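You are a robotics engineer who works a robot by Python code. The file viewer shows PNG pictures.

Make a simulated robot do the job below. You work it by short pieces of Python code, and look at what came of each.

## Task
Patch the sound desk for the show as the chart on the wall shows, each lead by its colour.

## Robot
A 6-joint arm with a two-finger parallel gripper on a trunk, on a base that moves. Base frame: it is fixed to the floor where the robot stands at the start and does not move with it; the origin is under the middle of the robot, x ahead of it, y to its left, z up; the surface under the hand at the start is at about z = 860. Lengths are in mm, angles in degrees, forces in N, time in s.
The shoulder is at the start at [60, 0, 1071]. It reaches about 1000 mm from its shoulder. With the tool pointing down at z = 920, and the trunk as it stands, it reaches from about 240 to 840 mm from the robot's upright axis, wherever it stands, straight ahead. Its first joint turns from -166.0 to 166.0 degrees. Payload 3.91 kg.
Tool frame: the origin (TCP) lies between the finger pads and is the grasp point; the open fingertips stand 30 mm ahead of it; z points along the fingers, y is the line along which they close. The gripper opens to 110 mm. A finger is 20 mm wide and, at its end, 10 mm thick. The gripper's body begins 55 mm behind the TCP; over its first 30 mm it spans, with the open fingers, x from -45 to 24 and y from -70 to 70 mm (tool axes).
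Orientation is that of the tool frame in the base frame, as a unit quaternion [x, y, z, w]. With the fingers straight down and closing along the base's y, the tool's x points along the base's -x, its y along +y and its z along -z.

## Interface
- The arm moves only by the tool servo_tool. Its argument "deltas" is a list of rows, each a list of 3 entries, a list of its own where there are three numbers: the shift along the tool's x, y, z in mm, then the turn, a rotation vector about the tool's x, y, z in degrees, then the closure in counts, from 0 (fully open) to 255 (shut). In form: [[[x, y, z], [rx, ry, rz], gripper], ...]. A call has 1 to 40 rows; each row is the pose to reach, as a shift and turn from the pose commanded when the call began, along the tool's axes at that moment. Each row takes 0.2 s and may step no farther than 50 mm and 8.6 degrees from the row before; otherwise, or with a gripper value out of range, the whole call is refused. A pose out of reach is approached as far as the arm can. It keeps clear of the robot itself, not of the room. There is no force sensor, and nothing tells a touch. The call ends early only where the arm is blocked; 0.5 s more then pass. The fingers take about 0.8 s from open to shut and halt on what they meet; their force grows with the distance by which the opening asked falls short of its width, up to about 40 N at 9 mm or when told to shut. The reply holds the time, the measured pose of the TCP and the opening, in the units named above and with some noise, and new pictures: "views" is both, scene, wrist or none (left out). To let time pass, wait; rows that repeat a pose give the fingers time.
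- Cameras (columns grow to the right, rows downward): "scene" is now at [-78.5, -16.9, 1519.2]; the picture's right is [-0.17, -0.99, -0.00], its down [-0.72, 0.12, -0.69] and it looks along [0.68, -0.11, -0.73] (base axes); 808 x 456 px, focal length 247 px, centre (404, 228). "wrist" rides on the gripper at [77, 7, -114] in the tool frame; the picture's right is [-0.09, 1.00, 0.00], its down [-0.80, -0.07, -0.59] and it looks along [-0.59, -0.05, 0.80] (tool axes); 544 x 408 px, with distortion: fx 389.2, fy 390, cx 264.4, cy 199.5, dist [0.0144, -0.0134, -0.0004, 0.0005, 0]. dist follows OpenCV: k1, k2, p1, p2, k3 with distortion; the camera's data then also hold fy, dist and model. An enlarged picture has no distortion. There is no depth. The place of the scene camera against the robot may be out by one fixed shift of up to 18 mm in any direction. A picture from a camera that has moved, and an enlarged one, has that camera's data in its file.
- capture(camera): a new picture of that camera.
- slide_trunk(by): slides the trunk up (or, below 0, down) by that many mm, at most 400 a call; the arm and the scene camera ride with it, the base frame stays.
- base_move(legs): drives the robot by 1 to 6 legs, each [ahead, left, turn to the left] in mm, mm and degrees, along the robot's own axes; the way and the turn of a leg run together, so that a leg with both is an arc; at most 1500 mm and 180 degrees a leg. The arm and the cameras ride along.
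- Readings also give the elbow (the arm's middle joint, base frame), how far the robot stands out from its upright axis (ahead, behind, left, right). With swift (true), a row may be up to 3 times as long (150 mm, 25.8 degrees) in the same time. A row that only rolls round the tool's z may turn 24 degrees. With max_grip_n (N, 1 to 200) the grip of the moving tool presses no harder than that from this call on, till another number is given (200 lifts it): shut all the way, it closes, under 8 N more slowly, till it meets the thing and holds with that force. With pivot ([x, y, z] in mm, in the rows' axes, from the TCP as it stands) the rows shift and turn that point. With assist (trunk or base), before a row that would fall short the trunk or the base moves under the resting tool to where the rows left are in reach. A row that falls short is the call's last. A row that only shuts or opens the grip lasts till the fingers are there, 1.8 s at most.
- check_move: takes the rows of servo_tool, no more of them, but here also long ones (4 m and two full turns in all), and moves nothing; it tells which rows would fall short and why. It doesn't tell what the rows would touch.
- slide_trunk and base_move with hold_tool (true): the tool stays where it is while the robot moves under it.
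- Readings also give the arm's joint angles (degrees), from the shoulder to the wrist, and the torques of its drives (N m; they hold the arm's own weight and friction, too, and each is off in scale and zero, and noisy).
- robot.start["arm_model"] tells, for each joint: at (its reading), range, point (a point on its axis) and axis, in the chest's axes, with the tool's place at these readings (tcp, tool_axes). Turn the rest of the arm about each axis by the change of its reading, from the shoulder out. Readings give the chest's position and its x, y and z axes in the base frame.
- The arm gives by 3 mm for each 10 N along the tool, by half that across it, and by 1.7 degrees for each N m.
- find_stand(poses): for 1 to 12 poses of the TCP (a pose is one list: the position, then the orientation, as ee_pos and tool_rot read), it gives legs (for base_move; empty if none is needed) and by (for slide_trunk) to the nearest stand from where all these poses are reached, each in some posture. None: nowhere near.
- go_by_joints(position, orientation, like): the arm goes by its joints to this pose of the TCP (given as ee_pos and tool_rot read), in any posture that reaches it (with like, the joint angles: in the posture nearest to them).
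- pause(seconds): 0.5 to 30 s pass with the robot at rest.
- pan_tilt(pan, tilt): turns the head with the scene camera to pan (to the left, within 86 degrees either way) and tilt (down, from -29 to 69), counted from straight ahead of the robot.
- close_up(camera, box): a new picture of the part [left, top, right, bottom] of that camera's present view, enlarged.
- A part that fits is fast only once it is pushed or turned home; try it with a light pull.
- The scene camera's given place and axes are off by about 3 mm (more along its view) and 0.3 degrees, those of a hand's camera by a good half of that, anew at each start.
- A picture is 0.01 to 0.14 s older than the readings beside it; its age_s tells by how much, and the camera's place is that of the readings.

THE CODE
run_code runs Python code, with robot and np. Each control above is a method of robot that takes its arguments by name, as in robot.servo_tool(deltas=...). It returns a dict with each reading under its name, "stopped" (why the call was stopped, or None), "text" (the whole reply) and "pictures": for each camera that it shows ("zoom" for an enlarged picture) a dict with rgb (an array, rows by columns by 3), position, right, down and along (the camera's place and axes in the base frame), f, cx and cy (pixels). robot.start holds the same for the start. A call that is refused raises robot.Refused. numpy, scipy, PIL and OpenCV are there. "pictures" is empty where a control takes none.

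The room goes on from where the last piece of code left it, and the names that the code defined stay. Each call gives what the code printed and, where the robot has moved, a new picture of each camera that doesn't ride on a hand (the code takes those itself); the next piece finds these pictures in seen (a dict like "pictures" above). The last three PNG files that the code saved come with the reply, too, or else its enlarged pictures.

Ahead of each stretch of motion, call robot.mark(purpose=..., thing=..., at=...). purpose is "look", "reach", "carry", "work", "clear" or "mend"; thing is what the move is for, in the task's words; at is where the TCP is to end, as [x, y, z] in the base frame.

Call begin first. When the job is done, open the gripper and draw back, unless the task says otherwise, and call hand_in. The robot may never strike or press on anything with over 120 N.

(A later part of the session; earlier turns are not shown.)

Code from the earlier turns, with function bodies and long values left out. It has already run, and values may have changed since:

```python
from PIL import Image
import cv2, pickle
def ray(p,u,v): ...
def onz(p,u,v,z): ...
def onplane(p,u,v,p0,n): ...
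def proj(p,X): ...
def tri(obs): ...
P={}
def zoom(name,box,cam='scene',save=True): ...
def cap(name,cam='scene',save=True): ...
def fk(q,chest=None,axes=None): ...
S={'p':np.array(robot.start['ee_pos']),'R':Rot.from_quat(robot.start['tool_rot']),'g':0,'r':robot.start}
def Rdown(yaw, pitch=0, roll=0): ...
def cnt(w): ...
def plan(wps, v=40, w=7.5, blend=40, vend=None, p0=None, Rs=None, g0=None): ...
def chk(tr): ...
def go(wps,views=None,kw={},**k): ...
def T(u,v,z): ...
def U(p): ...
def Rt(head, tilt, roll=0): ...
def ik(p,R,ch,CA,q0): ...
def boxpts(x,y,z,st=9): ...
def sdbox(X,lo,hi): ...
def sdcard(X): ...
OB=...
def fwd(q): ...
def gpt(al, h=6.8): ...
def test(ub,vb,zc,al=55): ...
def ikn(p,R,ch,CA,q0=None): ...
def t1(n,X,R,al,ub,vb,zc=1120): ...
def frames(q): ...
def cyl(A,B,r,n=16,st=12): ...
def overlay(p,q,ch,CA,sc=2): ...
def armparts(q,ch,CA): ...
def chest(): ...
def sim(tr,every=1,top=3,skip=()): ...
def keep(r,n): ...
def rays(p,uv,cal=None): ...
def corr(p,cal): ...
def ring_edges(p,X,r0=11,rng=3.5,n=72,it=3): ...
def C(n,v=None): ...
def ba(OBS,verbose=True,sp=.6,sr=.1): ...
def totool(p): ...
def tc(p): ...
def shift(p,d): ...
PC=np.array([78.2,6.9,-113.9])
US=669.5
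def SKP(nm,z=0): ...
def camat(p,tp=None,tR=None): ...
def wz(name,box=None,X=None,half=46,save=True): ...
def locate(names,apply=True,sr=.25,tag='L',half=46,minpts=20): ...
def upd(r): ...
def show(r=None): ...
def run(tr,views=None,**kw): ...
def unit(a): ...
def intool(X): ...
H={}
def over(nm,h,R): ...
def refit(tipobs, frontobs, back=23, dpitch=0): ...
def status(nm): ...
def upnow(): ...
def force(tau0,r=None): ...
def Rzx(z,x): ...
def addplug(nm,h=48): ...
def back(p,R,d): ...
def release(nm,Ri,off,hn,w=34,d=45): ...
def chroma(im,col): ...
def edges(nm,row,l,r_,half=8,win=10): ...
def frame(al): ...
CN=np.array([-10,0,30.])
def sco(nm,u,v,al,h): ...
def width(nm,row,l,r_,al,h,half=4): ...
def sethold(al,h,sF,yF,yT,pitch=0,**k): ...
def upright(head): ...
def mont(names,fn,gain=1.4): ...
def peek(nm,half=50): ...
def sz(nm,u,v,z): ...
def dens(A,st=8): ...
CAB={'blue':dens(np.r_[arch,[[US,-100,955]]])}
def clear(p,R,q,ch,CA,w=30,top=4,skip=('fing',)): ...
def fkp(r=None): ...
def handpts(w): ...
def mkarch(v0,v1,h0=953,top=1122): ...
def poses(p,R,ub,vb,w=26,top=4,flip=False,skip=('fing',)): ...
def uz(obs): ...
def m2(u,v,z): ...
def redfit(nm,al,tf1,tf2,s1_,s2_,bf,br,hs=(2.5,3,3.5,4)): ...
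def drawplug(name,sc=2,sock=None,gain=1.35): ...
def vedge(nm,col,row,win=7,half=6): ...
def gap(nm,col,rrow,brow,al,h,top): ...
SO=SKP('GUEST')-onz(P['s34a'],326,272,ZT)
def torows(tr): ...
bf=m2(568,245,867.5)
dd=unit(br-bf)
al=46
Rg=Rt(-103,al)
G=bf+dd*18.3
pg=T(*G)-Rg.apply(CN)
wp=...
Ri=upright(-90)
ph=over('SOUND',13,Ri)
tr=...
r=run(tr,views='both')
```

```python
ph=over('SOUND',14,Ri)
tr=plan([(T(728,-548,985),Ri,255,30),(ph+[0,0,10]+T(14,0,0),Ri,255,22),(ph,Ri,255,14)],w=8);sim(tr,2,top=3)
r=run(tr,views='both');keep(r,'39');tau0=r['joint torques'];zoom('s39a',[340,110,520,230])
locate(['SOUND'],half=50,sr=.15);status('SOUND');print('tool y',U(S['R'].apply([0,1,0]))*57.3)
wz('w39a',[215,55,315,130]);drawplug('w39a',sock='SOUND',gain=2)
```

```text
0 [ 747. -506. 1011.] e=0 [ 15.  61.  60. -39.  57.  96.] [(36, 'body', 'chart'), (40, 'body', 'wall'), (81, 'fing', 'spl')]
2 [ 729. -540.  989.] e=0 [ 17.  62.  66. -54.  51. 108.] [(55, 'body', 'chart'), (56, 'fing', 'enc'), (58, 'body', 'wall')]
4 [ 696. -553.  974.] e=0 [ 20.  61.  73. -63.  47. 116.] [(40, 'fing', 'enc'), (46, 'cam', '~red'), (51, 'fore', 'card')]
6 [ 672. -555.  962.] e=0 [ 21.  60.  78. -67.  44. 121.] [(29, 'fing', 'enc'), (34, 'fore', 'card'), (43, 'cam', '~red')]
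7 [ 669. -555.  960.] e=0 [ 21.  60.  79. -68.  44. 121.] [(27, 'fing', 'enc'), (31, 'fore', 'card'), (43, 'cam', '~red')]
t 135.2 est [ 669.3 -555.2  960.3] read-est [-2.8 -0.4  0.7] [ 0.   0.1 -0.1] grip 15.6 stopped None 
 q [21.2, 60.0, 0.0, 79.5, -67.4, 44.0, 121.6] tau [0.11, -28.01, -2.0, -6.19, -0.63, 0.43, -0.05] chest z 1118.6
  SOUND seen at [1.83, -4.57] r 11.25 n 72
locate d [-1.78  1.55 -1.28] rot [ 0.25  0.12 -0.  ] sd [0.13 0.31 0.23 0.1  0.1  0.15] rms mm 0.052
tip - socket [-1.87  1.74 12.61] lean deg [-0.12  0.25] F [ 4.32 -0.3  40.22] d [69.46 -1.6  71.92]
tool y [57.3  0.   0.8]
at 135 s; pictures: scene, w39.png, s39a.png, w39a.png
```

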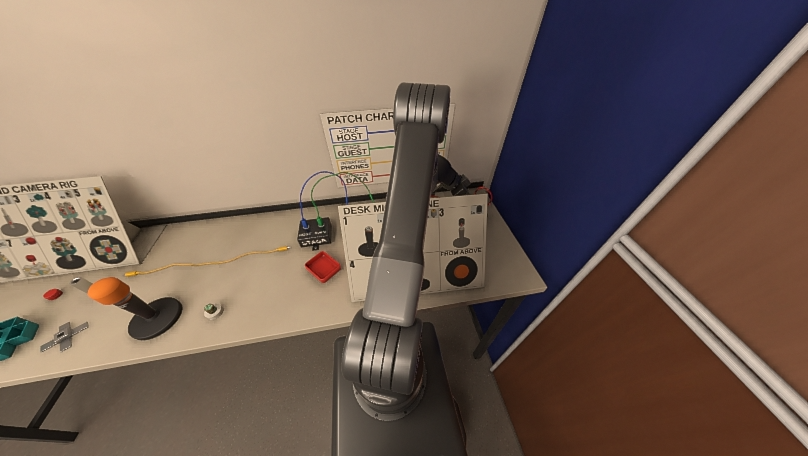

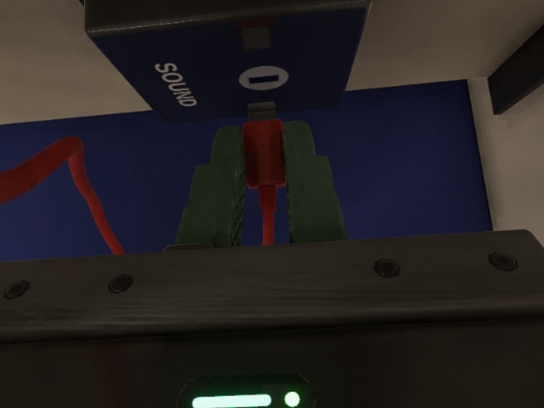

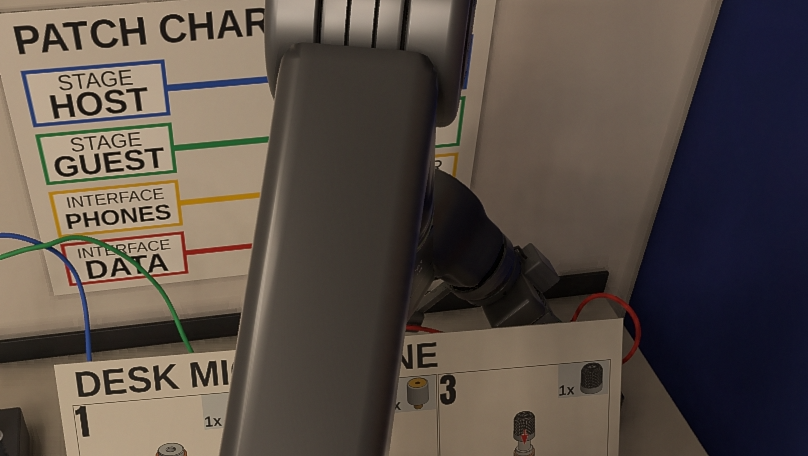

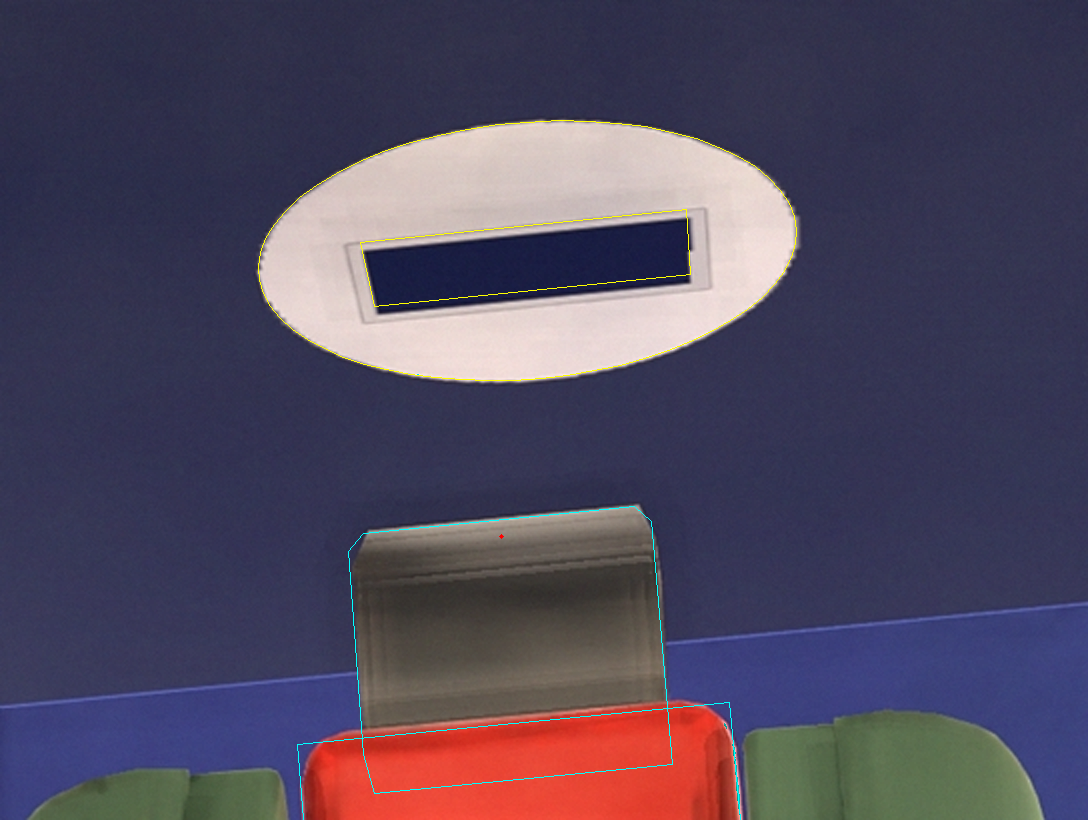

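```python
sethold(46,3.3,17.3,-.2,-.32,pitch=0);Ri=upnow();off=np.zeros(3)
robot.mark(purpose='work',thing='red plug into ENCODER SOUND',at=list(over('SOUND',-H['l'],Ri)))
r=run([(over('SOUND',h,Ri),Ri,255) for h in(8.5,5,2.3,0,-2,-4)]);force(tau0);wz('w40a',[215,75,315,150]);drawplug('w40a',sock='SOUND',gain=2.2)
```

```text
t 136.7 est [ 669.3 -555.3  942.3] read-est [ 0.1 -1.7  2.2] [-0.2 -0.1 -0.3] grip 15.6 stopped None 
 q [21.4, 62.0, 0.0, 78.9, -69.2, 43.7, 123.6] tau [-0.7, -25.1, -1.91, -4.75, -0.28, -0.07, 0.03] chest z 1119.0
force on hand (u,v,z) [-0.24 -1.21  3.78] res [-0.05  0.38  0.2  -0.11  0.01  0.08]
at 137 s; pictures: scene, w40a.png
```

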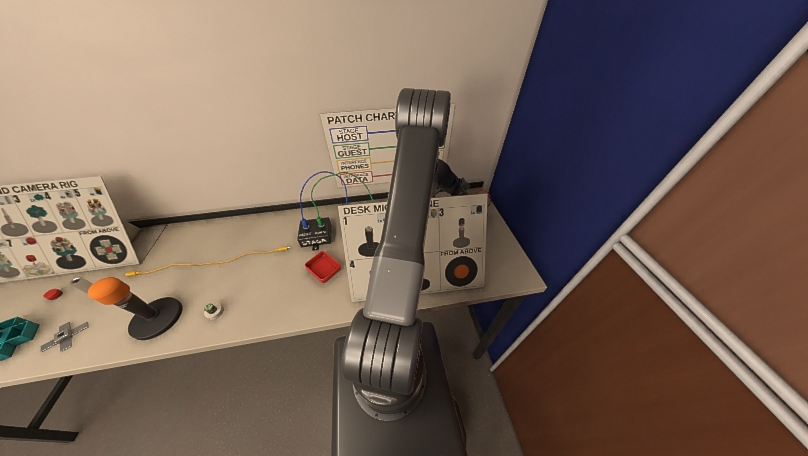

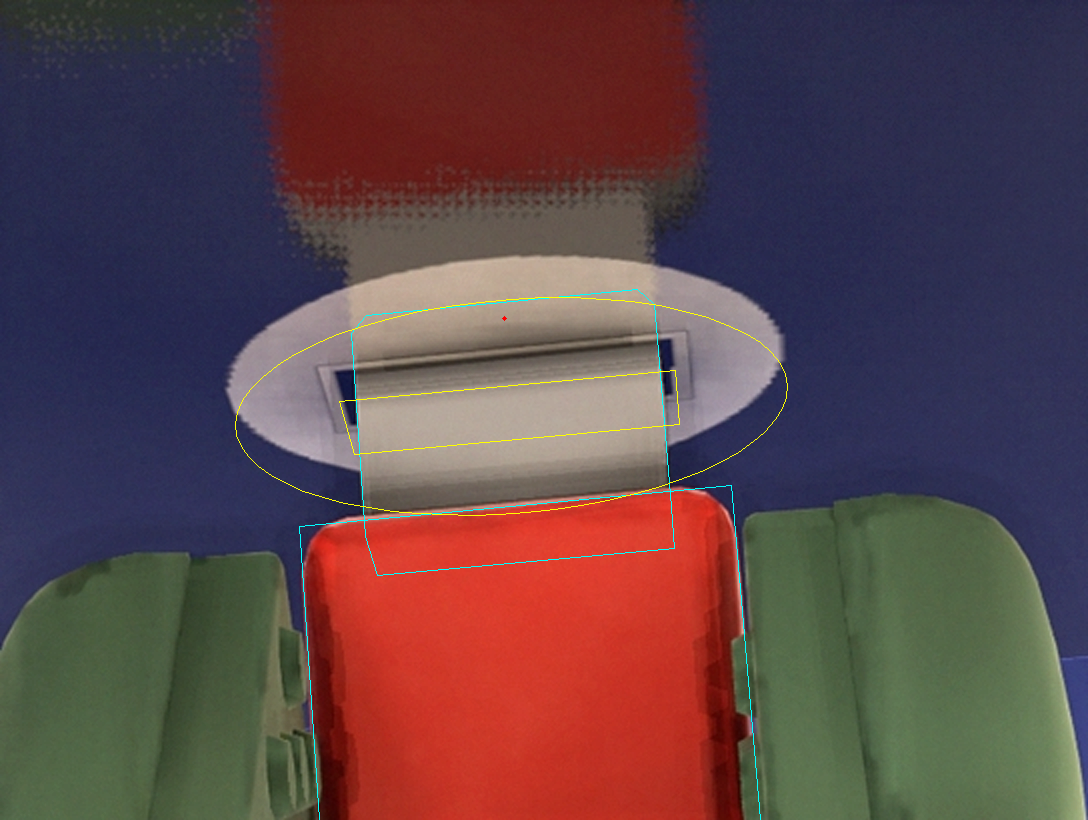

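```python
off=T(-.1,-.35,0)
r=run([(over('SOUND',h,Ri)+off,Ri,255) for h in(-7,-10,-13,-16,-18.5,-18.5)]);force(tau0);wz('w41p',[215,85,315,160],save=False)
Image.fromarray(np.clip(cv2.resize(P['w41p']['rgb'],None,fx=2,fy=2,interpolation=cv2.INTER_CUBIC)*2.,0,255).astype(np.uint8)).save('m.png')
```

```text
t 138.1 est [ 669.2 -555.6  927.8] read-est [-1.7 -1.5  9.5] [-1.1 -0.2 -0.4] grip 15.6 stopped None 
 q [21.4, 63.1, 0.0, 78.7, -71.1, 43.9, 125.6] tau [-0.98, -13.0, -1.93, -0.09, 1.58, -2.13, 0.05] chest z 1118.5
force on hand (u,v,z) [-1.76 -0.47 22.51] res [-0.1   0.55  0.11 -0.08  0.03  0.07]
at 138 s; pictures: scene, m.png
```

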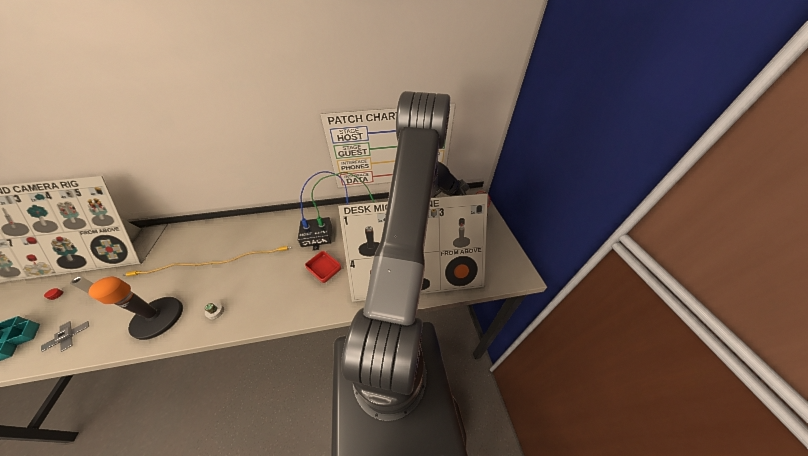

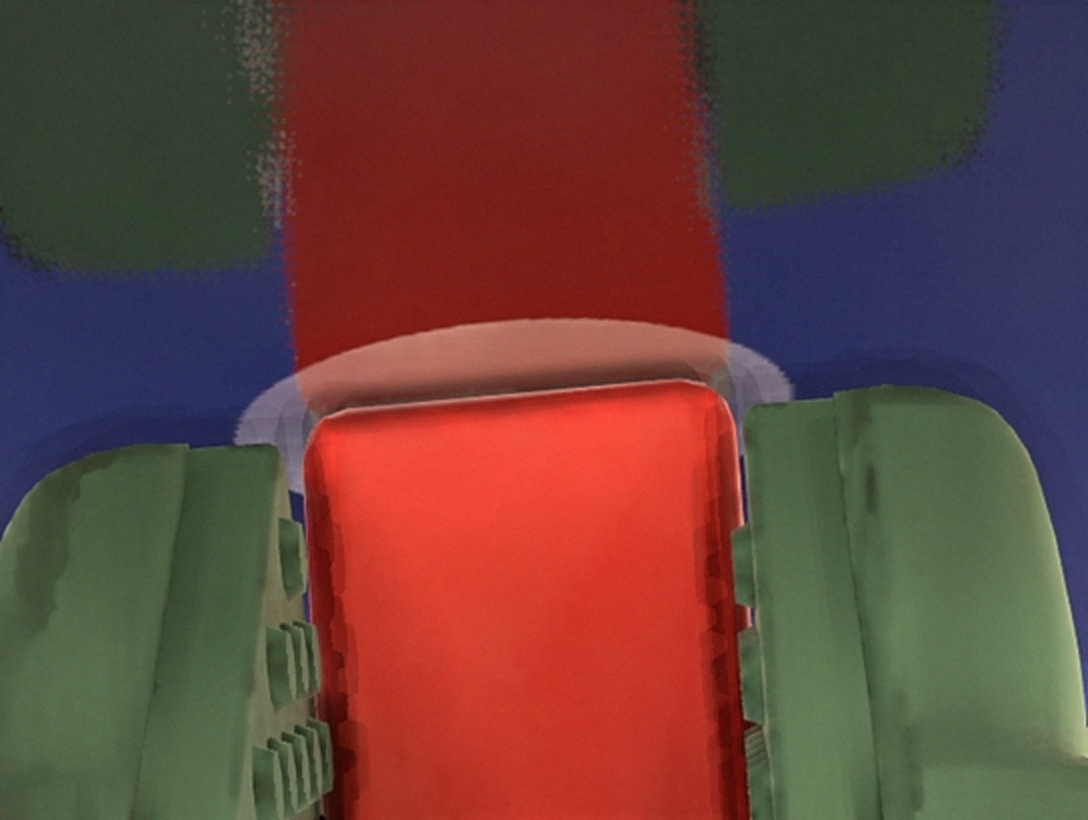

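```python
gap('w41p',260,160,196,46,3.3,3.6)
r=run([(over('SOUND',h,Ri)+off,Ri,255) for h in(-12,-6.7)]);force(tau0);wz('w41q',[215,85,315,160],save=False);gap('w41q',260,157,196,46,3.3,3.6);mont(['w41p','w41q'],'m.png',2);cap('w41','wrist')
```

```text
w41p 159.4 196.3 ring s 17.65 body s 17.62 gap 0.03
t 139.2 est [ 669.2 -555.6  939.6] read-est [ 0.  -3.  -1.4] [ 0.3  0.  -0.1] grip 15.6 stopped None 
 q [21.6, 62.4, 0.0, 78.7, -68.9, 43.2, 123.4] tau [1.97, -32.11, -1.93, -7.67, -1.36, 1.03, 0.0] chest z 1118.5
force on hand (u,v,z) [-0.06  3.   -4.24] res [ 0.25 -1.06  0.32 -0.08 -0.07  0.05]
w41q 155.1 196.3 ring s 17.99 body s 17.62 gap 0.37
at 139 s; pictures: scene, m.png, w41.png
```

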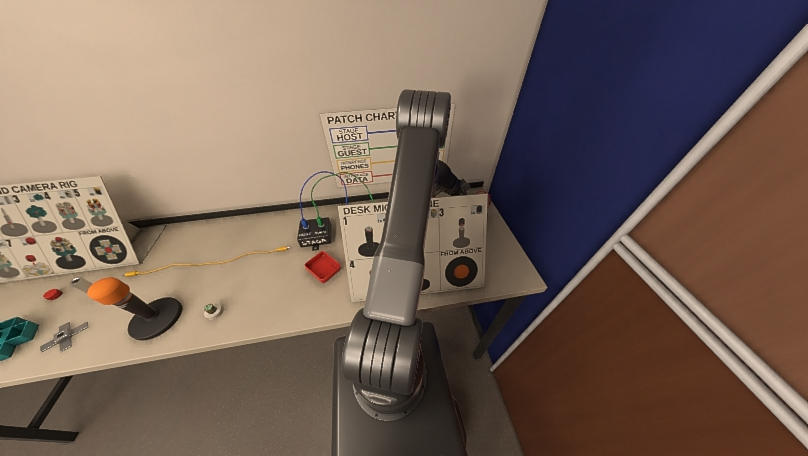

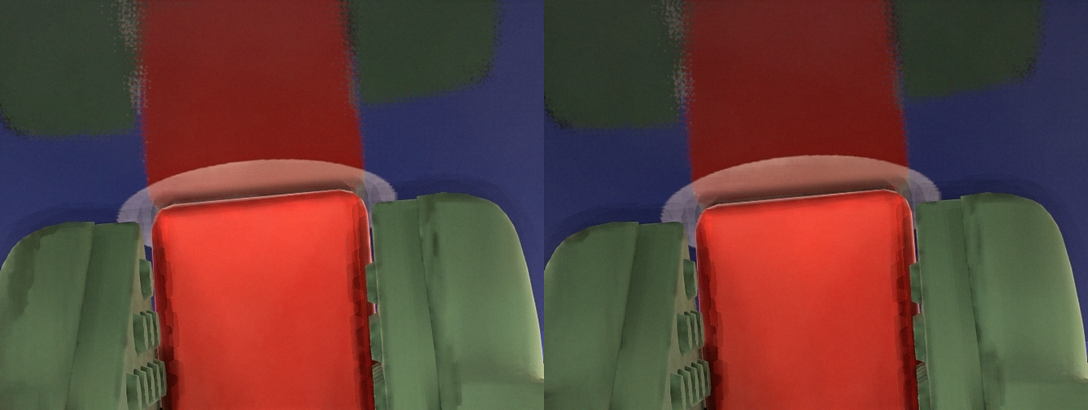

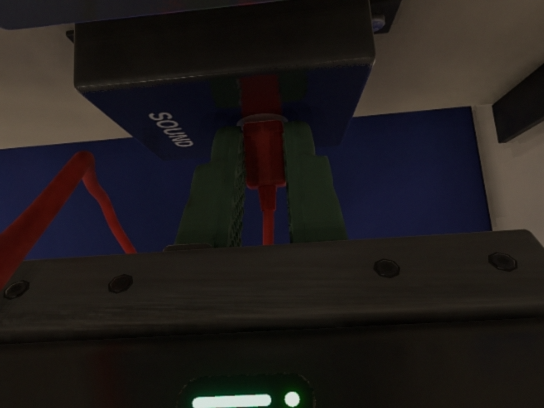

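```python
pn=over('SOUND',-10,Ri)+off;p1=back(pn,Ri,40)+[0,0,10];p2=T(705,-515,1070)
tr=[(over('SOUND',-13,Ri)+off,Ri,255),(pn,Ri,255),(pn,Ri,cnt(36)),(pn,Ri,cnt(36))]+plan([(p1,Ri,cnt(36),25),(p2,Rt(-90,-25),cnt(36),35)],p0=pn,Rs=Ri,g0=cnt(36));sim(tr[4:],2)
robot.mark(purpose='clear',thing='red plug in SOUND',at=list(p2))
r=run(tr,views='both');keep(r,'42');addplug('SOUND',38);zoom('s42a',[340,110,520,230])
```

```text
0 [ 669. -552.  942.] e=0 [ 21.  62.  79. -69.  43. 124.] [(8, 'fing', 'enc'), (24, 'fore', 'card'), (35, 'cam', '~red')]
2 [ 672. -530.  979.] e=0 [ 19.  58.  80. -62.  46. 118.] [(33, 'cam', '~red'), (45, 'fing', 'enc'), (46, 'fore', 'card')]
4 [ 693. -519. 1039.] e=0 [ 18.  53.  69. -38.  53.  94.] [(91, 'body', 'chart'), (93, 'cam', '~red'), (94, 'body', 'wall')]
6 [ 705. -515. 1070.] e=0 [ 18.  52.  62. -27.  60.  84.] [(79, 'body', 'chart'), (82, 'body', 'wall'), (134, 'fing', 'spl')]
t 142.9 est [ 705. -515. 1070.] read-est [-0.9 -0.9 -0.3] [ 0.1 -0.1 -0.3] grip 35.6 stopped None 
 q [18.4, 52.1, 0.0, 61.9, -27.3, 60.5, 84.0] tau [0.4, -28.11, -1.91, -8.01, -1.31, -0.12, 0.05] chest z 1118.7
at 143 s; pictures: scene, w42.png, s42a.png
```

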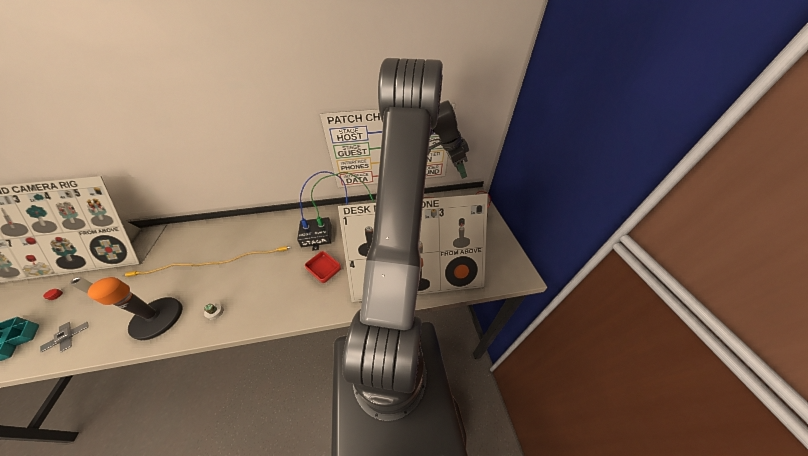

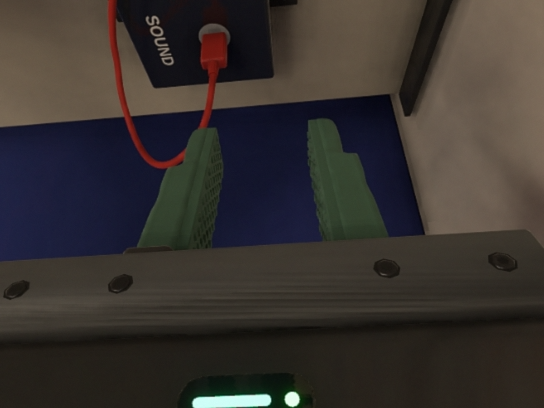

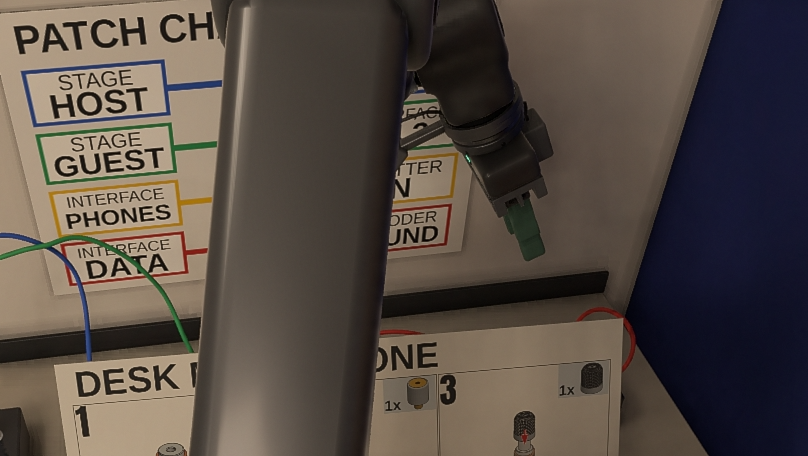

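```python
s=shift(P['s42a'],SO);w=camat('w42')
print('red loop',U(tri([(w,160,165),(s,634,335)])[0]),[U(onz(w,u,v,z)) for u,v,z in[(112,5,950),(115,60,950),(128,125,960)]])
CAB['red']=dens(np.array([[US,-350,942],[665,-360,985],[645,-400,1000],[625,-460,975],[610,-540,950],[610,-620,955],[635,-660,985],[665,-620,1000],[US,-585,970],[US,-580,942.]]))
OB.pop('yplug',None);OB['tab']=((585,27,860),(610,49,866));OB['tray']=((445,-58,860),(560,57,886))
for X,hd in(((582,102),-88),((575,102),-92),((590,102),-85),((575,120),-90),((560,110),-82)):
  for al in(42,46):
    R_=Rt(hd,al);p_=T(*X,860.5)-R_.apply(CN);print(X,hd,al,poses(p_,R_,64,-167,w=26,top=7,skip=()))
for al in(44,52):
  sethold(al,6.5,17,0,0,l=14,L=29,D=14,e=3.5)
  for nm,hds in(('PHONES',(60,70,110,125)),('IN',(-90,-110,-125,70,90))):
    for hd in hds:
      R_=upright(hd);p_=over(nm,-14,R_);print(al,nm,hd,poses(p_,R_,64,-167))
```

```text
red loop [ 625.  -618.1  982.4] [array([ 628.7, -521.1,  950. ]), array([ 615.4, -556.1,  950. ]), array([ 605.8, -603.9,  960. ])]
(582, 102) -88 42 (array([-18.,  58.,  84.,  63.,  46.,  57.]), [(-3, 'fing', 'stage'), (0, 'fing', 'table'), (6, 'fend', '~green'), (16, 'fing', 'tray'), (18, 'fend', '~blue'), (21, 'body', 'pGUEST'), (23, 'body', 'pHOST')])
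(582, 102) -88 46 (array([-16.,  59.,  83.,  68.,  49.,  52.]), [(-6, 'bulge', 'stage'), (0, 'fing', 'table'), (9, 'fend', '~green'), (12, 'fing', 'tray'), (20, 'wr6', 'card'), (21, 'body', 'pGUEST'), (23, 'body', 'pHOST')])
(575, 102) -92 42 (array([-18.,  57.,  86.,  67.,  43.,  56.]), [(0, 'fing', 'table'), (5, 'bulge', 'stage'), (15, 'wr6', 'card'), (17, 'fing', 'tray'), (18, 'fend', '~green'), (30, 'fend', '~blue'), (33, 'body', 'pHOST')])
(575, 102) -92 46 (array([-16.,  58.,  86.,  72.,  46.,  50.]), [(0, 'fing', 'table'), (4, 'body', 'stage'), (6, 'wr6', 'card'), (13, 'bulge', 'tray'), (24, 'fend', '~green'), (32, 'fing', 'tab'), (33, 'body', 'pHOST')])
(590, 102) -85 42 (array([-18.,  59.,  81.,  61.,  49.,  57.]), [(-12, 'fing', 'stage'), (0, 'fing', 'table'), (2, 'fend', '~green'), (8, 'body', 'pGUEST'), (8, 'fend', '~blue'), (12, 'body', 'pHOST'), (15, 'fing', 'tray')])
(590, 102) -85 46 (array([-16.,  60.,  81.,  65.,  52.,  53.]), [(-12, 'fing', 'stage'), (0, 'fend', '~green'), (0, 'fing', 'table'), (8, 'body', 'pGUEST'), (12, 'body', 'pHOST'), (12, 'fing', 'tray'), (16, 'fore', '~blue')])
(575, 120) -90 42 (array([-20.,  57.,  85.,  66.,  43.,  57.]), [(0, 'fing', 'table'), (2, 'bulge', 'stage'), (18, 'fend', '~blue'), (19, 'bulge', 'tray'), (23, 'fend', '~green'), (31, 'wr6', 'card'), (32, 'body', 'pGUEST')])
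(575, 120) -90 46 (array([-18.,  59.,  85.,  71.,  46.,  52.]), [(0, 'fing', 'table'), (2, 'bulge', 'stage'), (12, 'fend', '~green'), (13, 'bulge', 'tray'), (22, 'wr6', 'card'), (26, 'fend', '~blue'), (32, 'body', 'pGUEST')])
(560, 110) -82 42 (array([-19.,  58.,  84.,  62.,  48.,  54.]), [(0, 'fing', 'table'), (5, 'bulge', 'stage'), (17, 'fend', '~blue'), (19, 'bulge', 'tray'), (20, 'fend', '~green'), (29, 'wr6', 'card'), (33, 'body', 'pGUEST')])
(560, 110) -82 46 (array([-17.,  59.,  84.,  65.,  51.,  50.]), [(0, 'fing', 'table'), (4, 'body', 'stage'), (8, 'fend', '~green'), (13, 'bulge', 'tray'), (21, 'wr6', 'card'), (27, 'fend', '~blue'), (32, 'body', 'pGUEST')])
44 PHONES 60 (array([  27.,   57.,   74.,   55.,   61., -121.]), [(0, 'body', '~red'), (11, 'cam', 'card'), (27, 'body', 'pDATA'), (30, 'cam', 'spl')])
44 PHONES 70 (array([  27.,   60.,   68.,   50.,   69., -123.]), [(0, 'body', '~red'), (25, 'body', 'pDATA'), (27, 'cam', 'spl'), (39, 'cam', 'card')])
44 PHONES 110 (array([  21.,   70.,   47.,   33.,   96., -137.]), [(1, 'body', '~red'), (25, 'body', 'pDATA'), (27, 'cam', 'spl'), (34, 'fend', 'chart')])
44 PHONES 125 (array([  18.,   73.,   40.,   27.,  105., -145.]), [(1, 'body', '~red'), (1, 'fend', 'chart'), (5, 'fend', 'wall'), (28, 'body', 'pDATA')])
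44 IN -90 (array([ 13.,  61.,  85., -70.,  48., 133.]), [(1, 'body', '~red'), (12, 'cam', 'pDATA'), (22, 'fore', 'card'), (27, 'cam', 'intf')])
44 IN -110 (array([ 11.,  66.,  70., -52.,  65., 131.]), [(1, 'body', '~red'), (28, 'cam', 'intf'), (33, 'body', 'pDATA'), (37, 'fore', '~green')])
44 IN -125 (array([ 11.,  71.,  58., -42.,  78., 133.]), [(8, 'body', '~red'), (29, 'body', 'pDATA'), (29, 'wr6', 'chart'), (32, 'wr6', 'wall')])
44 IN 70 (array([  40.,   70.,   44.,   43.,   87., -121.]), [(0, 'cam', '~red'), (15, 'body', 'pSOUND'), (28, 'cam', 'enc'), (31, 'fore', 'card')])
44 IN 90 (array([  37.,   77.,   30.,   36.,  103., -129.]), [(2, 'cam', '~red'), (17, 'fore', 'card'), (19, 'body', 'pSOUND'), (33, 'cam', 'enc')])
52 PHONES 60 (array([  24.,   55.,   75.,   47.,   57., -113.]), [(1, 'body', '~red'), (20, 'cam', 'card'), (31, 'body', 'pDATA'), (52, 'cam', 'spl')])
52 PHONES 70 (array([  24.,   57.,   70.,   43.,   64., -118.]), [(2, 'body', '~red'), (29, 'body', 'pDATA'), (47, 'cam', 'card'), (50, 'cam', 'spl')])
52 PHONES 110 (array([  19.,   66.,   52.,   28.,   89., -137.]), [(0, 'body', '~red'), (29, 'body', 'pDATA'), (44, 'fend', 'chart'), (48, 'fend', 'wall')])
52 PHONES 125 (array([  17.,   69.,   47.,   23.,   96., -146.]), [(1, 'body', '~red'), (17, 'fend', 'chart'), (20, 'fend', 'wall'), (32, 'body', 'pDATA')])
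52 IN -90 (array([ 14.,  59.,  83., -58.,  45., 122.]), [(1, 'body', '~red'), (25, 'cam', 'pDATA'), (35, 'fore', 'card'), (50, 'cam', 'intf')])
52 IN -110 (array([ 12.,  64.,  70., -44.,  61., 125.]), [(1, 'body', '~red'), (41, 'cam', 'pDATA'), (51, 'cam', 'intf'), (55, 'fore', 'card')])
52 IN -125 (array([ 13.,  68.,  60., -37.,  73., 130.]), [(6, 'body', '~red'), (40, 'body', 'pDATA'), (42, 'cam', 'chart'), (46, 'cam', 'wall')])
52 IN 70 (array([  38.,   67.,   47.,   36.,   81., -119.]), [(2, 'cam', '~red'), (27, 'body', 'pSOUND'), (50, 'fore', 'card'), (51, 'cam', 'enc')])
52 IN 90 (array([  36.,   73.,   36.,   30.,   95., -129.]), [(0, 'cam', '~red'), (32, 'body', 'pSOUND'), (40, 'fore', 'card'), (53, 'cam', 'enc')])
at 143 s; pictures: none, as the robot has not moved
```

```python
a=zoom('s43a',[235,215,345,277])
```

```text
at 143 s; pictures: s43a.png
```

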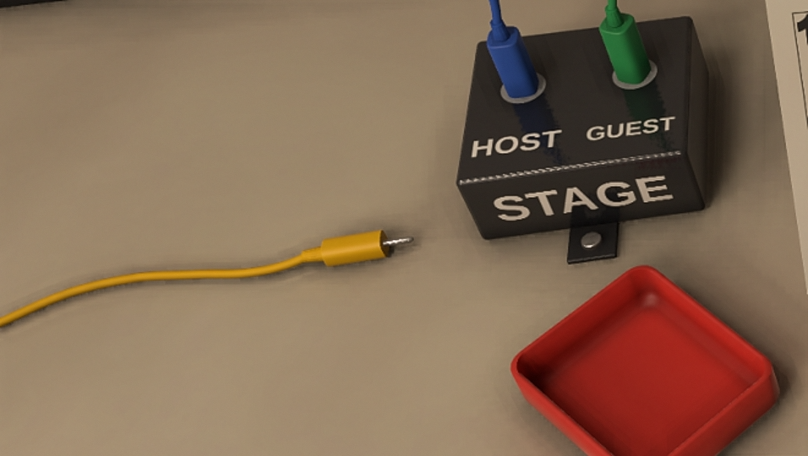

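```python
al=52;Rg=Rt(90,al);pg=T(611,139+18.5,860.6)-Rg.apply(CN)
tr=plan([(T(690,-430,1170),Rzx((0,-.5,-.86),(-.55,.7,-.42)),cnt(32)),(T(665,-200,1215),Rzx((0,-.55,-.83),(-1,0,0)),cnt(32)),(T(630,60,1210),Rzx((0,-.65,-.76),(-.6,-.6,.52)),cnt(32)),(T(614,175,1090),Rt(90,48),cnt(32)),(pg+[0,0,55],Rg,cnt(32),30)],v=46,w=8)
sim(tr,2,top=3);print(poses(pg,Rg,64,-167,w=32,top=5,skip=()));chk(tr)
```

```text
0 [ 704. -510. 1076.] e=0 [ 18.  52.  62. -28.  61.  82.] [(78, 'body', 'chart'), (82, 'body', 'wall'), (96, 'fing', '~red')]
2 [ 698. -476. 1116.] e=0 [ 14.  47.  65. -30.  64.  72.] [(80, 'body', 'chart'), (84, 'body', 'wall'), (119, 'fing', '~red')]
4 [ 691. -435. 1160.] e=0 [ 10.  42.  67. -32.  68.  59.] [(87, 'body', 'chart'), (91, 'body', 'wall'), (139, 'fing', '~red')]
6 [ 684. -377. 1180.] e=0 [  4.  39.  70. -33.  72.  49.] [(99, 'body', 'chart'), (102, 'body', 'wall'), (147, 'cam', 'card')]
8 [ 677. -312. 1193.] e=0 [ -3.  36.  72. -33.  76.  39.] [(106, 'bulge', 'chart'), (109, 'bulge', 'wall'), (126, 'body', '~green')]
10 [ 670. -247. 1206.] e=0 [-10.  35.  73. -33.  81.  29.] [(98, 'fing', '~green'), (118, 'bulge', 'chart'), (121, 'bulge', 'wall')]
12 [ 662. -179. 1214.] e=0 [-17.  35.  72. -32.  86.  19.] [(67, 'fing', '~green'), (104, 'fing', '~blue'), (132, 'bulge', 'chart')]
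14 [ 652. -102. 1213.] e=0 [-26.  37.  69. -32.  92.  10.] [(51, 'fing', '~green'), (59, 'fing', '~blue'), (134, 'bulge', 'chart')]
16 [ 641.  -25. 1212.] e=0 [-34.  40.  65. -31.  98.  -0.] [(58, 'fing', '~blue'), (71, 'fing', '~green'), (139, 'fing', 'card')]
18 [ 631.   49. 1206.] e=0 [-40.  45.  58. -31. 104. -11.] [(77, 'fing', '~blue'), (99, 'fing', '~green'), (152, 'body', 'wall')]
20 [ 624.  103. 1165.] e=0 [-45.  51.  54. -30. 106. -22.] [(82, 'fing', '~blue'), (107, 'fing', '~green'), (157, 'body', 'wall')]
22 [ 617.  151. 1115.] e=0 [-49.  59.  49. -30. 108. -34.] [(97, 'fing', '~blue'), (124, 'fing', '~green'), (150, 'fing', 'pHOST')]
24 [ 613.  175. 1060.] e=0 [-51.  65.  47. -30. 107. -38.] [(103, 'fing', '~blue'), (116, 'fore', 'mic'), (120, 'fing', 'pHOST')]
26 [ 612.  175. 1001.] e=0 [-51.  70.  47. -30. 104. -35.] [(78, 'fore', 'mic'), (85, 'fing', 'pHOST'), (91, 'fing', '~blue')]
28 [611. 175. 950.] e=0 [-51.  75.  47. -30. 101. -33.] [(61, 'fing', 'stage'), (63, 'fend', 'mic'), (64, 'fing', 'table')]
29 [611. 175. 942.] e=0 [-51.  76.  46. -30. 101. -33.] [(56, 'fing', 'table'), (57, 'fing', 'stage'), (62, 'fend', 'mic')]
(array([-50.,  81.,  45., -30.,  98., -31.]), [(1, 'fing', 'table'), (50, 'fing', 'stage'), (62, 'fend', 'mic'), (81, 'fing', 'pHOST'), (92, 'fing', 'tray')])
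every row is in reach
at 143 s; pictures: scene
```

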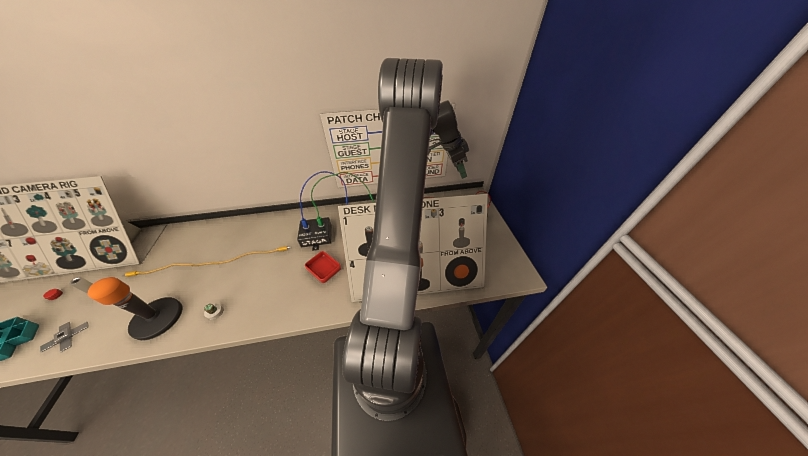

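```python
robot.mark(purpose='reach',thing='yellow lead, first plug',at=list(pg))
r=run(tr,views='both');keep(r,'44');print('fk',fkp(),'read',U(S['mp']),'cam',U(P['w44']['position']-S['R'].apply(PC)))
wz('w44a',[210,135,350,240],save=False)
Image.fromarray(np.clip(cv2.resize(P['w44a']['rgb'],None,fx=2,fy=2,interpolation=cv2.INTER_CUBIC)*1.3,0,255).astype(np.uint8)).save('m.png')
```

```text
t 150.0 est [611.  175.  941.9] read-est [ 3.5 -0.6 -0.5] [-0.   0.1 -0.3] grip 32.4 stopped None 
 q [-50.8, 75.7, 0.0, 46.1, -30.4, 101.2, -33.2] tau [0.31, -32.52, -1.99, -6.51, -1.25, 0.67, -0.03] chest z 1118.9
fk [614.2 174.3 941.5] read [614.5 174.3 941.4] cam [614.  174.7 942.9]
at 150 s; pictures: scene, w44.png, m.png
```

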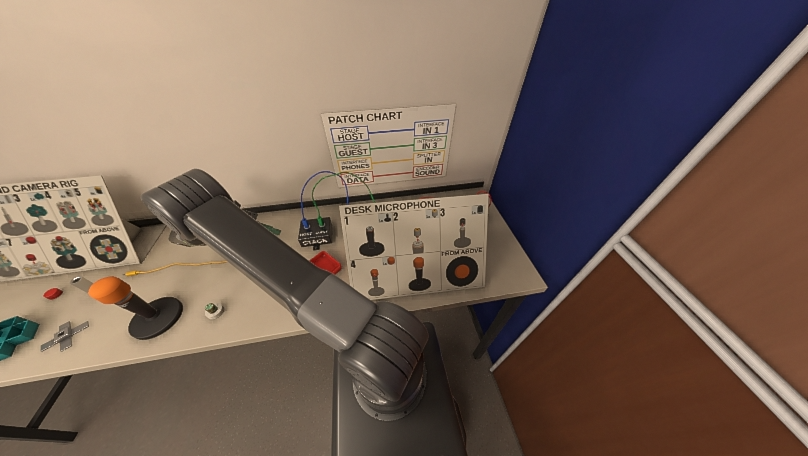

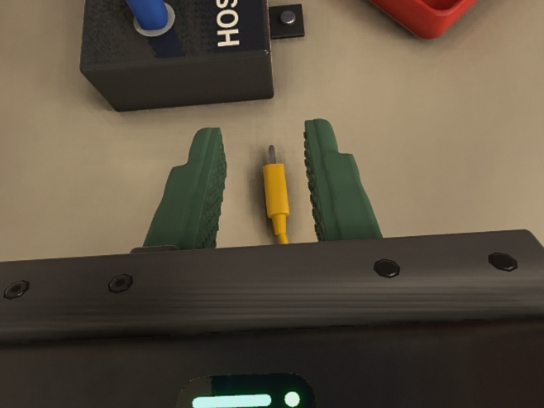

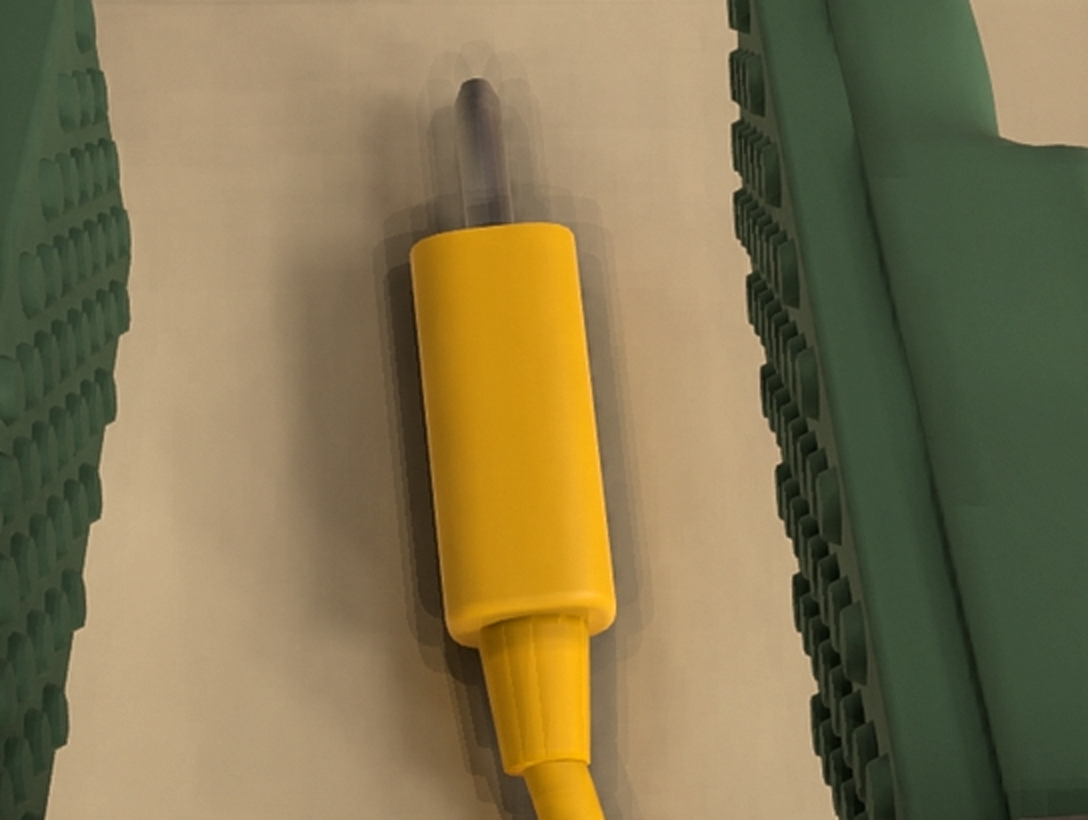

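```python
S['p']=T(614,174.5,941.3)
locate(['HOST'],sr=.15)
Image.fromarray(P['LHOST']['rgb']).save('t.png')
c=camat('w44a');e1=edges('w44a',150,208,290,3);e2=edges('w44a',270,219,303,3);e3=edges('w44a',85,230,254,3,win=4);print(e1,e2,e3)
with np.printoptions(precision=2):
  for D_ in(11.5,):
    z=860+D_/2
    ap=m2(476,79,z);ft=m2(492,225,z+D_/2);rt=m2(530,602,z+D_/2);print(ap,ft,rt,'pin',np.linalg.norm((ap-ft)[:2]),'body',np.linalg.norm(ft-rt))
    for row,e in((150,e1),(270,e2),(85,e3)): print('w',np.linalg.norm(onz(c,e[0],row,z)-onz(c,e[1],row,z)),U(onz(c,np.mean(e),row,z)))
print(U(S['p']),'stage corner',U(onz(camat('w44'),273,97,860)),U(onz(camat('w44'),271,52,905)),U(onz(camat('w44'),81,69,905)))
```

```text
HOST seen at [-0.64, 1.87] r 11.02 n 50
locate d [ 0.7  -1.89 -0.11] rot [-0.05  0.05 -0.  ] sd [0.32 0.36 0.54 0.14 0.14 0.15] rms mm 0.044
[np.float64(206.69059918068197), np.float64(290.217968767009)] [np.float64(218.2961440305744), np.float64(303.8112470758846)] [np.float64(228.94574185023902), np.float64(251.58911627537856)]
[613.27 124.32 865.75] [612.64 138.05 871.5 ] [611.7  165.64 871.5 ] pin 13.747634826849497 body 27.606521775521177
w 12.099113493903824 [612.77 141.67 865.75]
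w 12.102500274472678 [612.08 159.71 865.75]
w 3.322723081913138 [613.36 131.53 865.75]
[614.7 172.6 941.2] stage corner [610.5  90.4 860. ] [609.5  91.6 905. ] [706.9  91.6 905. ]
at 150 s; pictures: t.png
```

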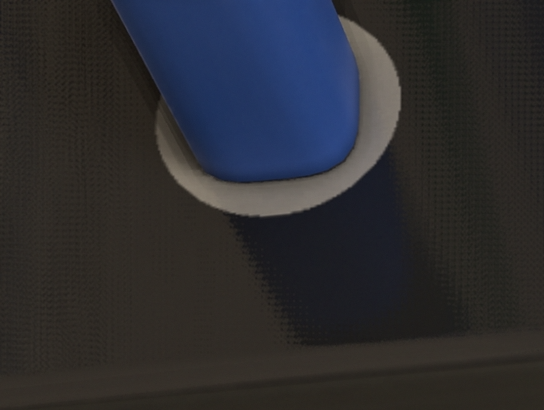

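```python
ft=m2(492,225,872);rt=m2(530,602,872);dd=unit(rt-ft);hd=np.degrees(np.arctan2(dd[1],dd[0]));print(hd,np.linalg.norm(ft-rt),np.linalg.norm((m2(476,79,866)-ft)[:2]))
al=52;Rg=Rt(hd,al);G=ft+dd*17;G[2]=860.4;pg=T(*G)-Rg.apply(CN)
robot.mark(purpose='reach',thing='yellow lead, first plug',at=list(pg))
r=run(plan([(pg+[0,0,22],Rg,cnt(28),22),(pg,Rg,cnt(28),12)]))
r=run([(S['p'],S['R'],225),(S['p'],S['R'],255)],views='wrist');keep(r,'45')
wz('w45a',[185,80,345,200],save=False);wz('w45b',[219,80,310,148],save=False);wz('w45c',[219,135,310,203],save=False);mont(['w45b','w45c'],'m.png',1.4)
```

```text
91.9496461183623 27.537987113075783 13.828537053125492
t 151.4 est [611.5 172.7 886.7] read-est [-1.2  2.  -0.7] [-0.3 -0.2 -0.3] grip 28.2 stopped None 
 q [-51.5, 80.2, 0.0, 46.3, -31.2, 96.7, -31.5] tau [0.14, -30.03, -2.06, -6.42, -0.75, -0.32, 0.07] chest z 1118.9
t 152.7 est [611.5 172.7 886.7] read-est [-1.9  2.4 -0.1] [-0.3  0.  -0.4] grip 10.6 stopped None 
 q [-51.5, 80.3, 0.0, 46.0, -31.0, 96.9, -31.7] tau [0.64, -30.3, -1.92, -5.06, -0.71, 0.29, 0.06] chest z 1118.9
at 153 s; pictures: scene, w45.png, m.png
```

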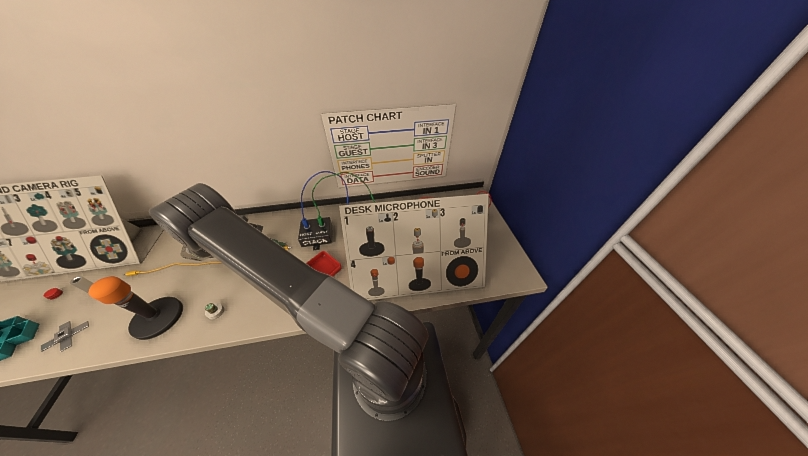

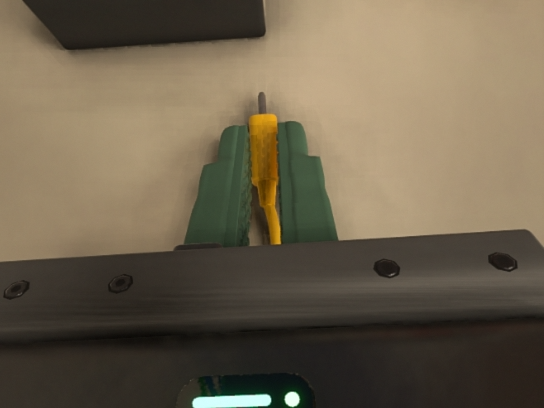

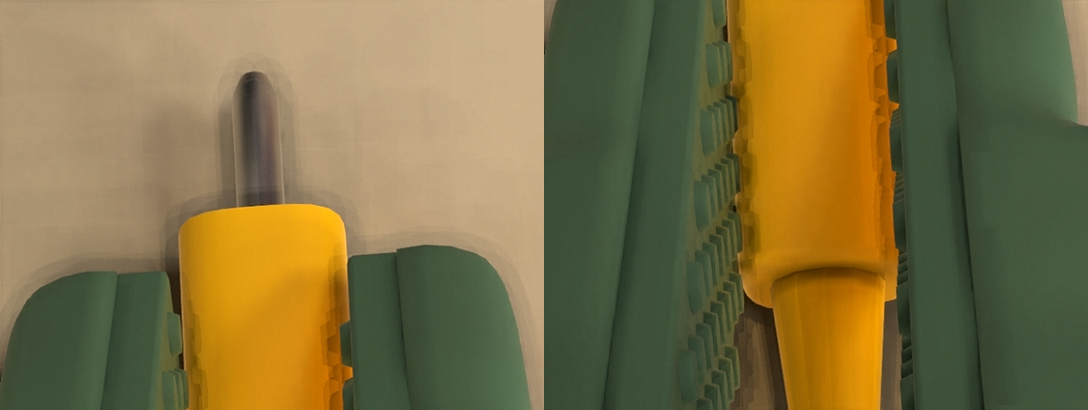

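```python
for h in(5,5.5,6,6.5):
    a=[sco('w45b',253,vedge('w45b',253,71,4,3),52,h),sco('w45b',262,vedge('w45b',262,206,4),52,h+6),sco('w45c',276,257,52,h+6)];print(h,a,round(a[0][0]-a[1][0],2),round(a[1][0]-a[2][0],2),width('w45b',262,179,347,52,h),width('w45b',150,234,282,52,h))
sethold(52,5.8,19,-.05,.15,pitch=0,l=14,L=28,D=12,e=3.5);drawplug('w45b')
Ri=upright(85);ph=over('IN',12,Ri);print(U(ph))
wp=[(T(622,185,930),Rt(92,42),255,25),(T(720,200,955),Rt(96,15),255,35),(T(768,110,955),Rt(92,-5),255,35),(T(769,-150,958),Rt(90,-10),255,42),(T(766,-500,965),Rt(90,-18),255,42),(T(715,-515,985),Rt(87,-32),255,30),(ph+[0,0,14]+T(6,0,0),Ri,255,25),(ph,Ri,255,14)]
tr=plan(wp,w=8);sim(tr,2,top=4);chk(tr)
```

```text
5 [(32.92, -0.08), (18.77, 0.28), (-9.19, -0.27)] 14.15 27.96 (12.14, -0.18, 17.4) (3.32, -0.19, 26.4)
5.5 [(32.62, -0.05), (18.51, 0.3), (-9.36, -0.25)] 14.11 27.87 (12.1, -0.16, 17.2) (3.31, -0.17, 26.2)
6 [(32.32, -0.03), (18.25, 0.32), (-9.53, -0.23)] 14.07 27.78 (12.06, -0.14, 16.9) (3.3, -0.14, 25.9)
6.5 [(32.02, -0.01), (17.98, 0.35), (-9.7, -0.2)] 14.04 27.68 (12.03, -0.11, 16.7) (3.29, -0.11, 25.6)
[ 667.1 -500.4  967.5]
0 [613. 175. 893.] e=0 [-51.  79.  47. -31.  95. -32.] [(6, 'fing', 'table'), (50, 'fing', 'stage'), (61, 'fend', 'mic'), (85, 'fing', 'pHOST')]
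2 [630. 185. 927.] e=0 [-49.  73.  48. -26.  91. -36.] [(38, 'fing', 'table'), (63, 'fing', 'stage'), (85, 'fend', 'mic'), (88, 'fing', 'pHOST')]
4 [682. 194. 945.] e=0 [-45.  71.  43. -19.  83. -45.] [(54, 'fing', 'table'), (78, 'fing', 'stage'), (98, 'fing', 'pHOST'), (105, 'body', 'wall')]
6 [730. 179. 955.] e=0 [-38.  69.  40.  -9.  76. -54.] [(56, 'body', 'wall'), (63, 'fing', 'table'), (71, 'cam', '~blue'), (72, 'fing', 'stage')]
8 [760. 119. 955.] e=0 [-30.  66.  45.   2.  68. -64.] [(26, 'body', 'wall'), (48, 'fing', 'stage'), (51, 'body', '~blue'), (65, 'fing', 'table')]
10 [768.  41. 956.] e=0 [-22.  63.  51.   7.  64. -73.] [(18, 'body', 'wall'), (41, 'body', '~blue'), (43, 'body', '~green'), (53, 'fing', 'stage')]
12 [769. -41. 957.] e=0 [-15.  61.  55.   9.  62. -80.] [(14, 'body', 'chart'), (18, 'body', 'wall'), (44, 'fore', '~blue'), (52, 'body', '~green')]
14 [ 769. -123.  958.] e=0 [ -7.  60.  57.  11.  62. -88.] [(14, 'body', 'chart'), (18, 'body', 'wall'), (43, 'body', '~blue'), (51, 'body', '~green')]
16 [ 769. -206.  959.] e=0 [  1.  60.  56.  13.  65. -97.] [(15, 'body', 'chart'), (18, 'body', 'wall'), (42, 'body', '~green'), (54, 'fing', 'intf')]
18 [ 768. -288.  961.] e=0 [   9.   62.   52.   14.   69. -104.] [(16, 'body', 'chart'), (19, 'body', 'wall'), (54, 'fing', 'intf'), (62, 'body', '~red')]
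20 [ 767. -370.  962.] e=0 [  16.   65.   44.   15.   75. -111.] [(8, 'fend', 'chart'), (11, 'fend', 'wall'), (54, 'fing', 'intf'), (57, 'body', '~red')]
22 [ 766. -453.  964.] e=0 [  23.   71.   33.   16.   84. -116.] [(3, 'fend', 'chart'), (6, 'fend', 'wall'), (54, 'fing', 'spl'), (72, 'fing', 'lip')]
24 [ 743. -506.  974.] e=0 [  29.   74.   25.   21.   93. -120.] [(23, 'fend', 'chart'), (26, 'fend', 'wall'), (44, 'fing', 'spl'), (55, 'fing', 'enc')]
26 [ 694. -508.  983.] e=0 [  34.   70.   33.   30.   95. -123.] [(16, 'cam', '~red'), (48, 'fing', 'spl'), (60, 'fing', 'enc'), (67, 'fing', 'pSOUND')]
28 [ 669. -500.  971.] e=0 [  36.   68.   40.   32.   93. -126.] [(1, 'cam', '~red'), (36, 'fing', 'spl'), (57, 'fing', 'enc'), (60, 'body', 'pSOUND')]
29 [ 667. -500.  967.] e=0 [  36.   69.   40.   32.   93. -126.] [(1, 'cam', '~red'), (33, 'fing', 'spl'), (55, 'fing', 'enc'), (56, 'body', 'pSOUND')]
every row is in reach
at 153 s; pictures: scene, w45b.png
```

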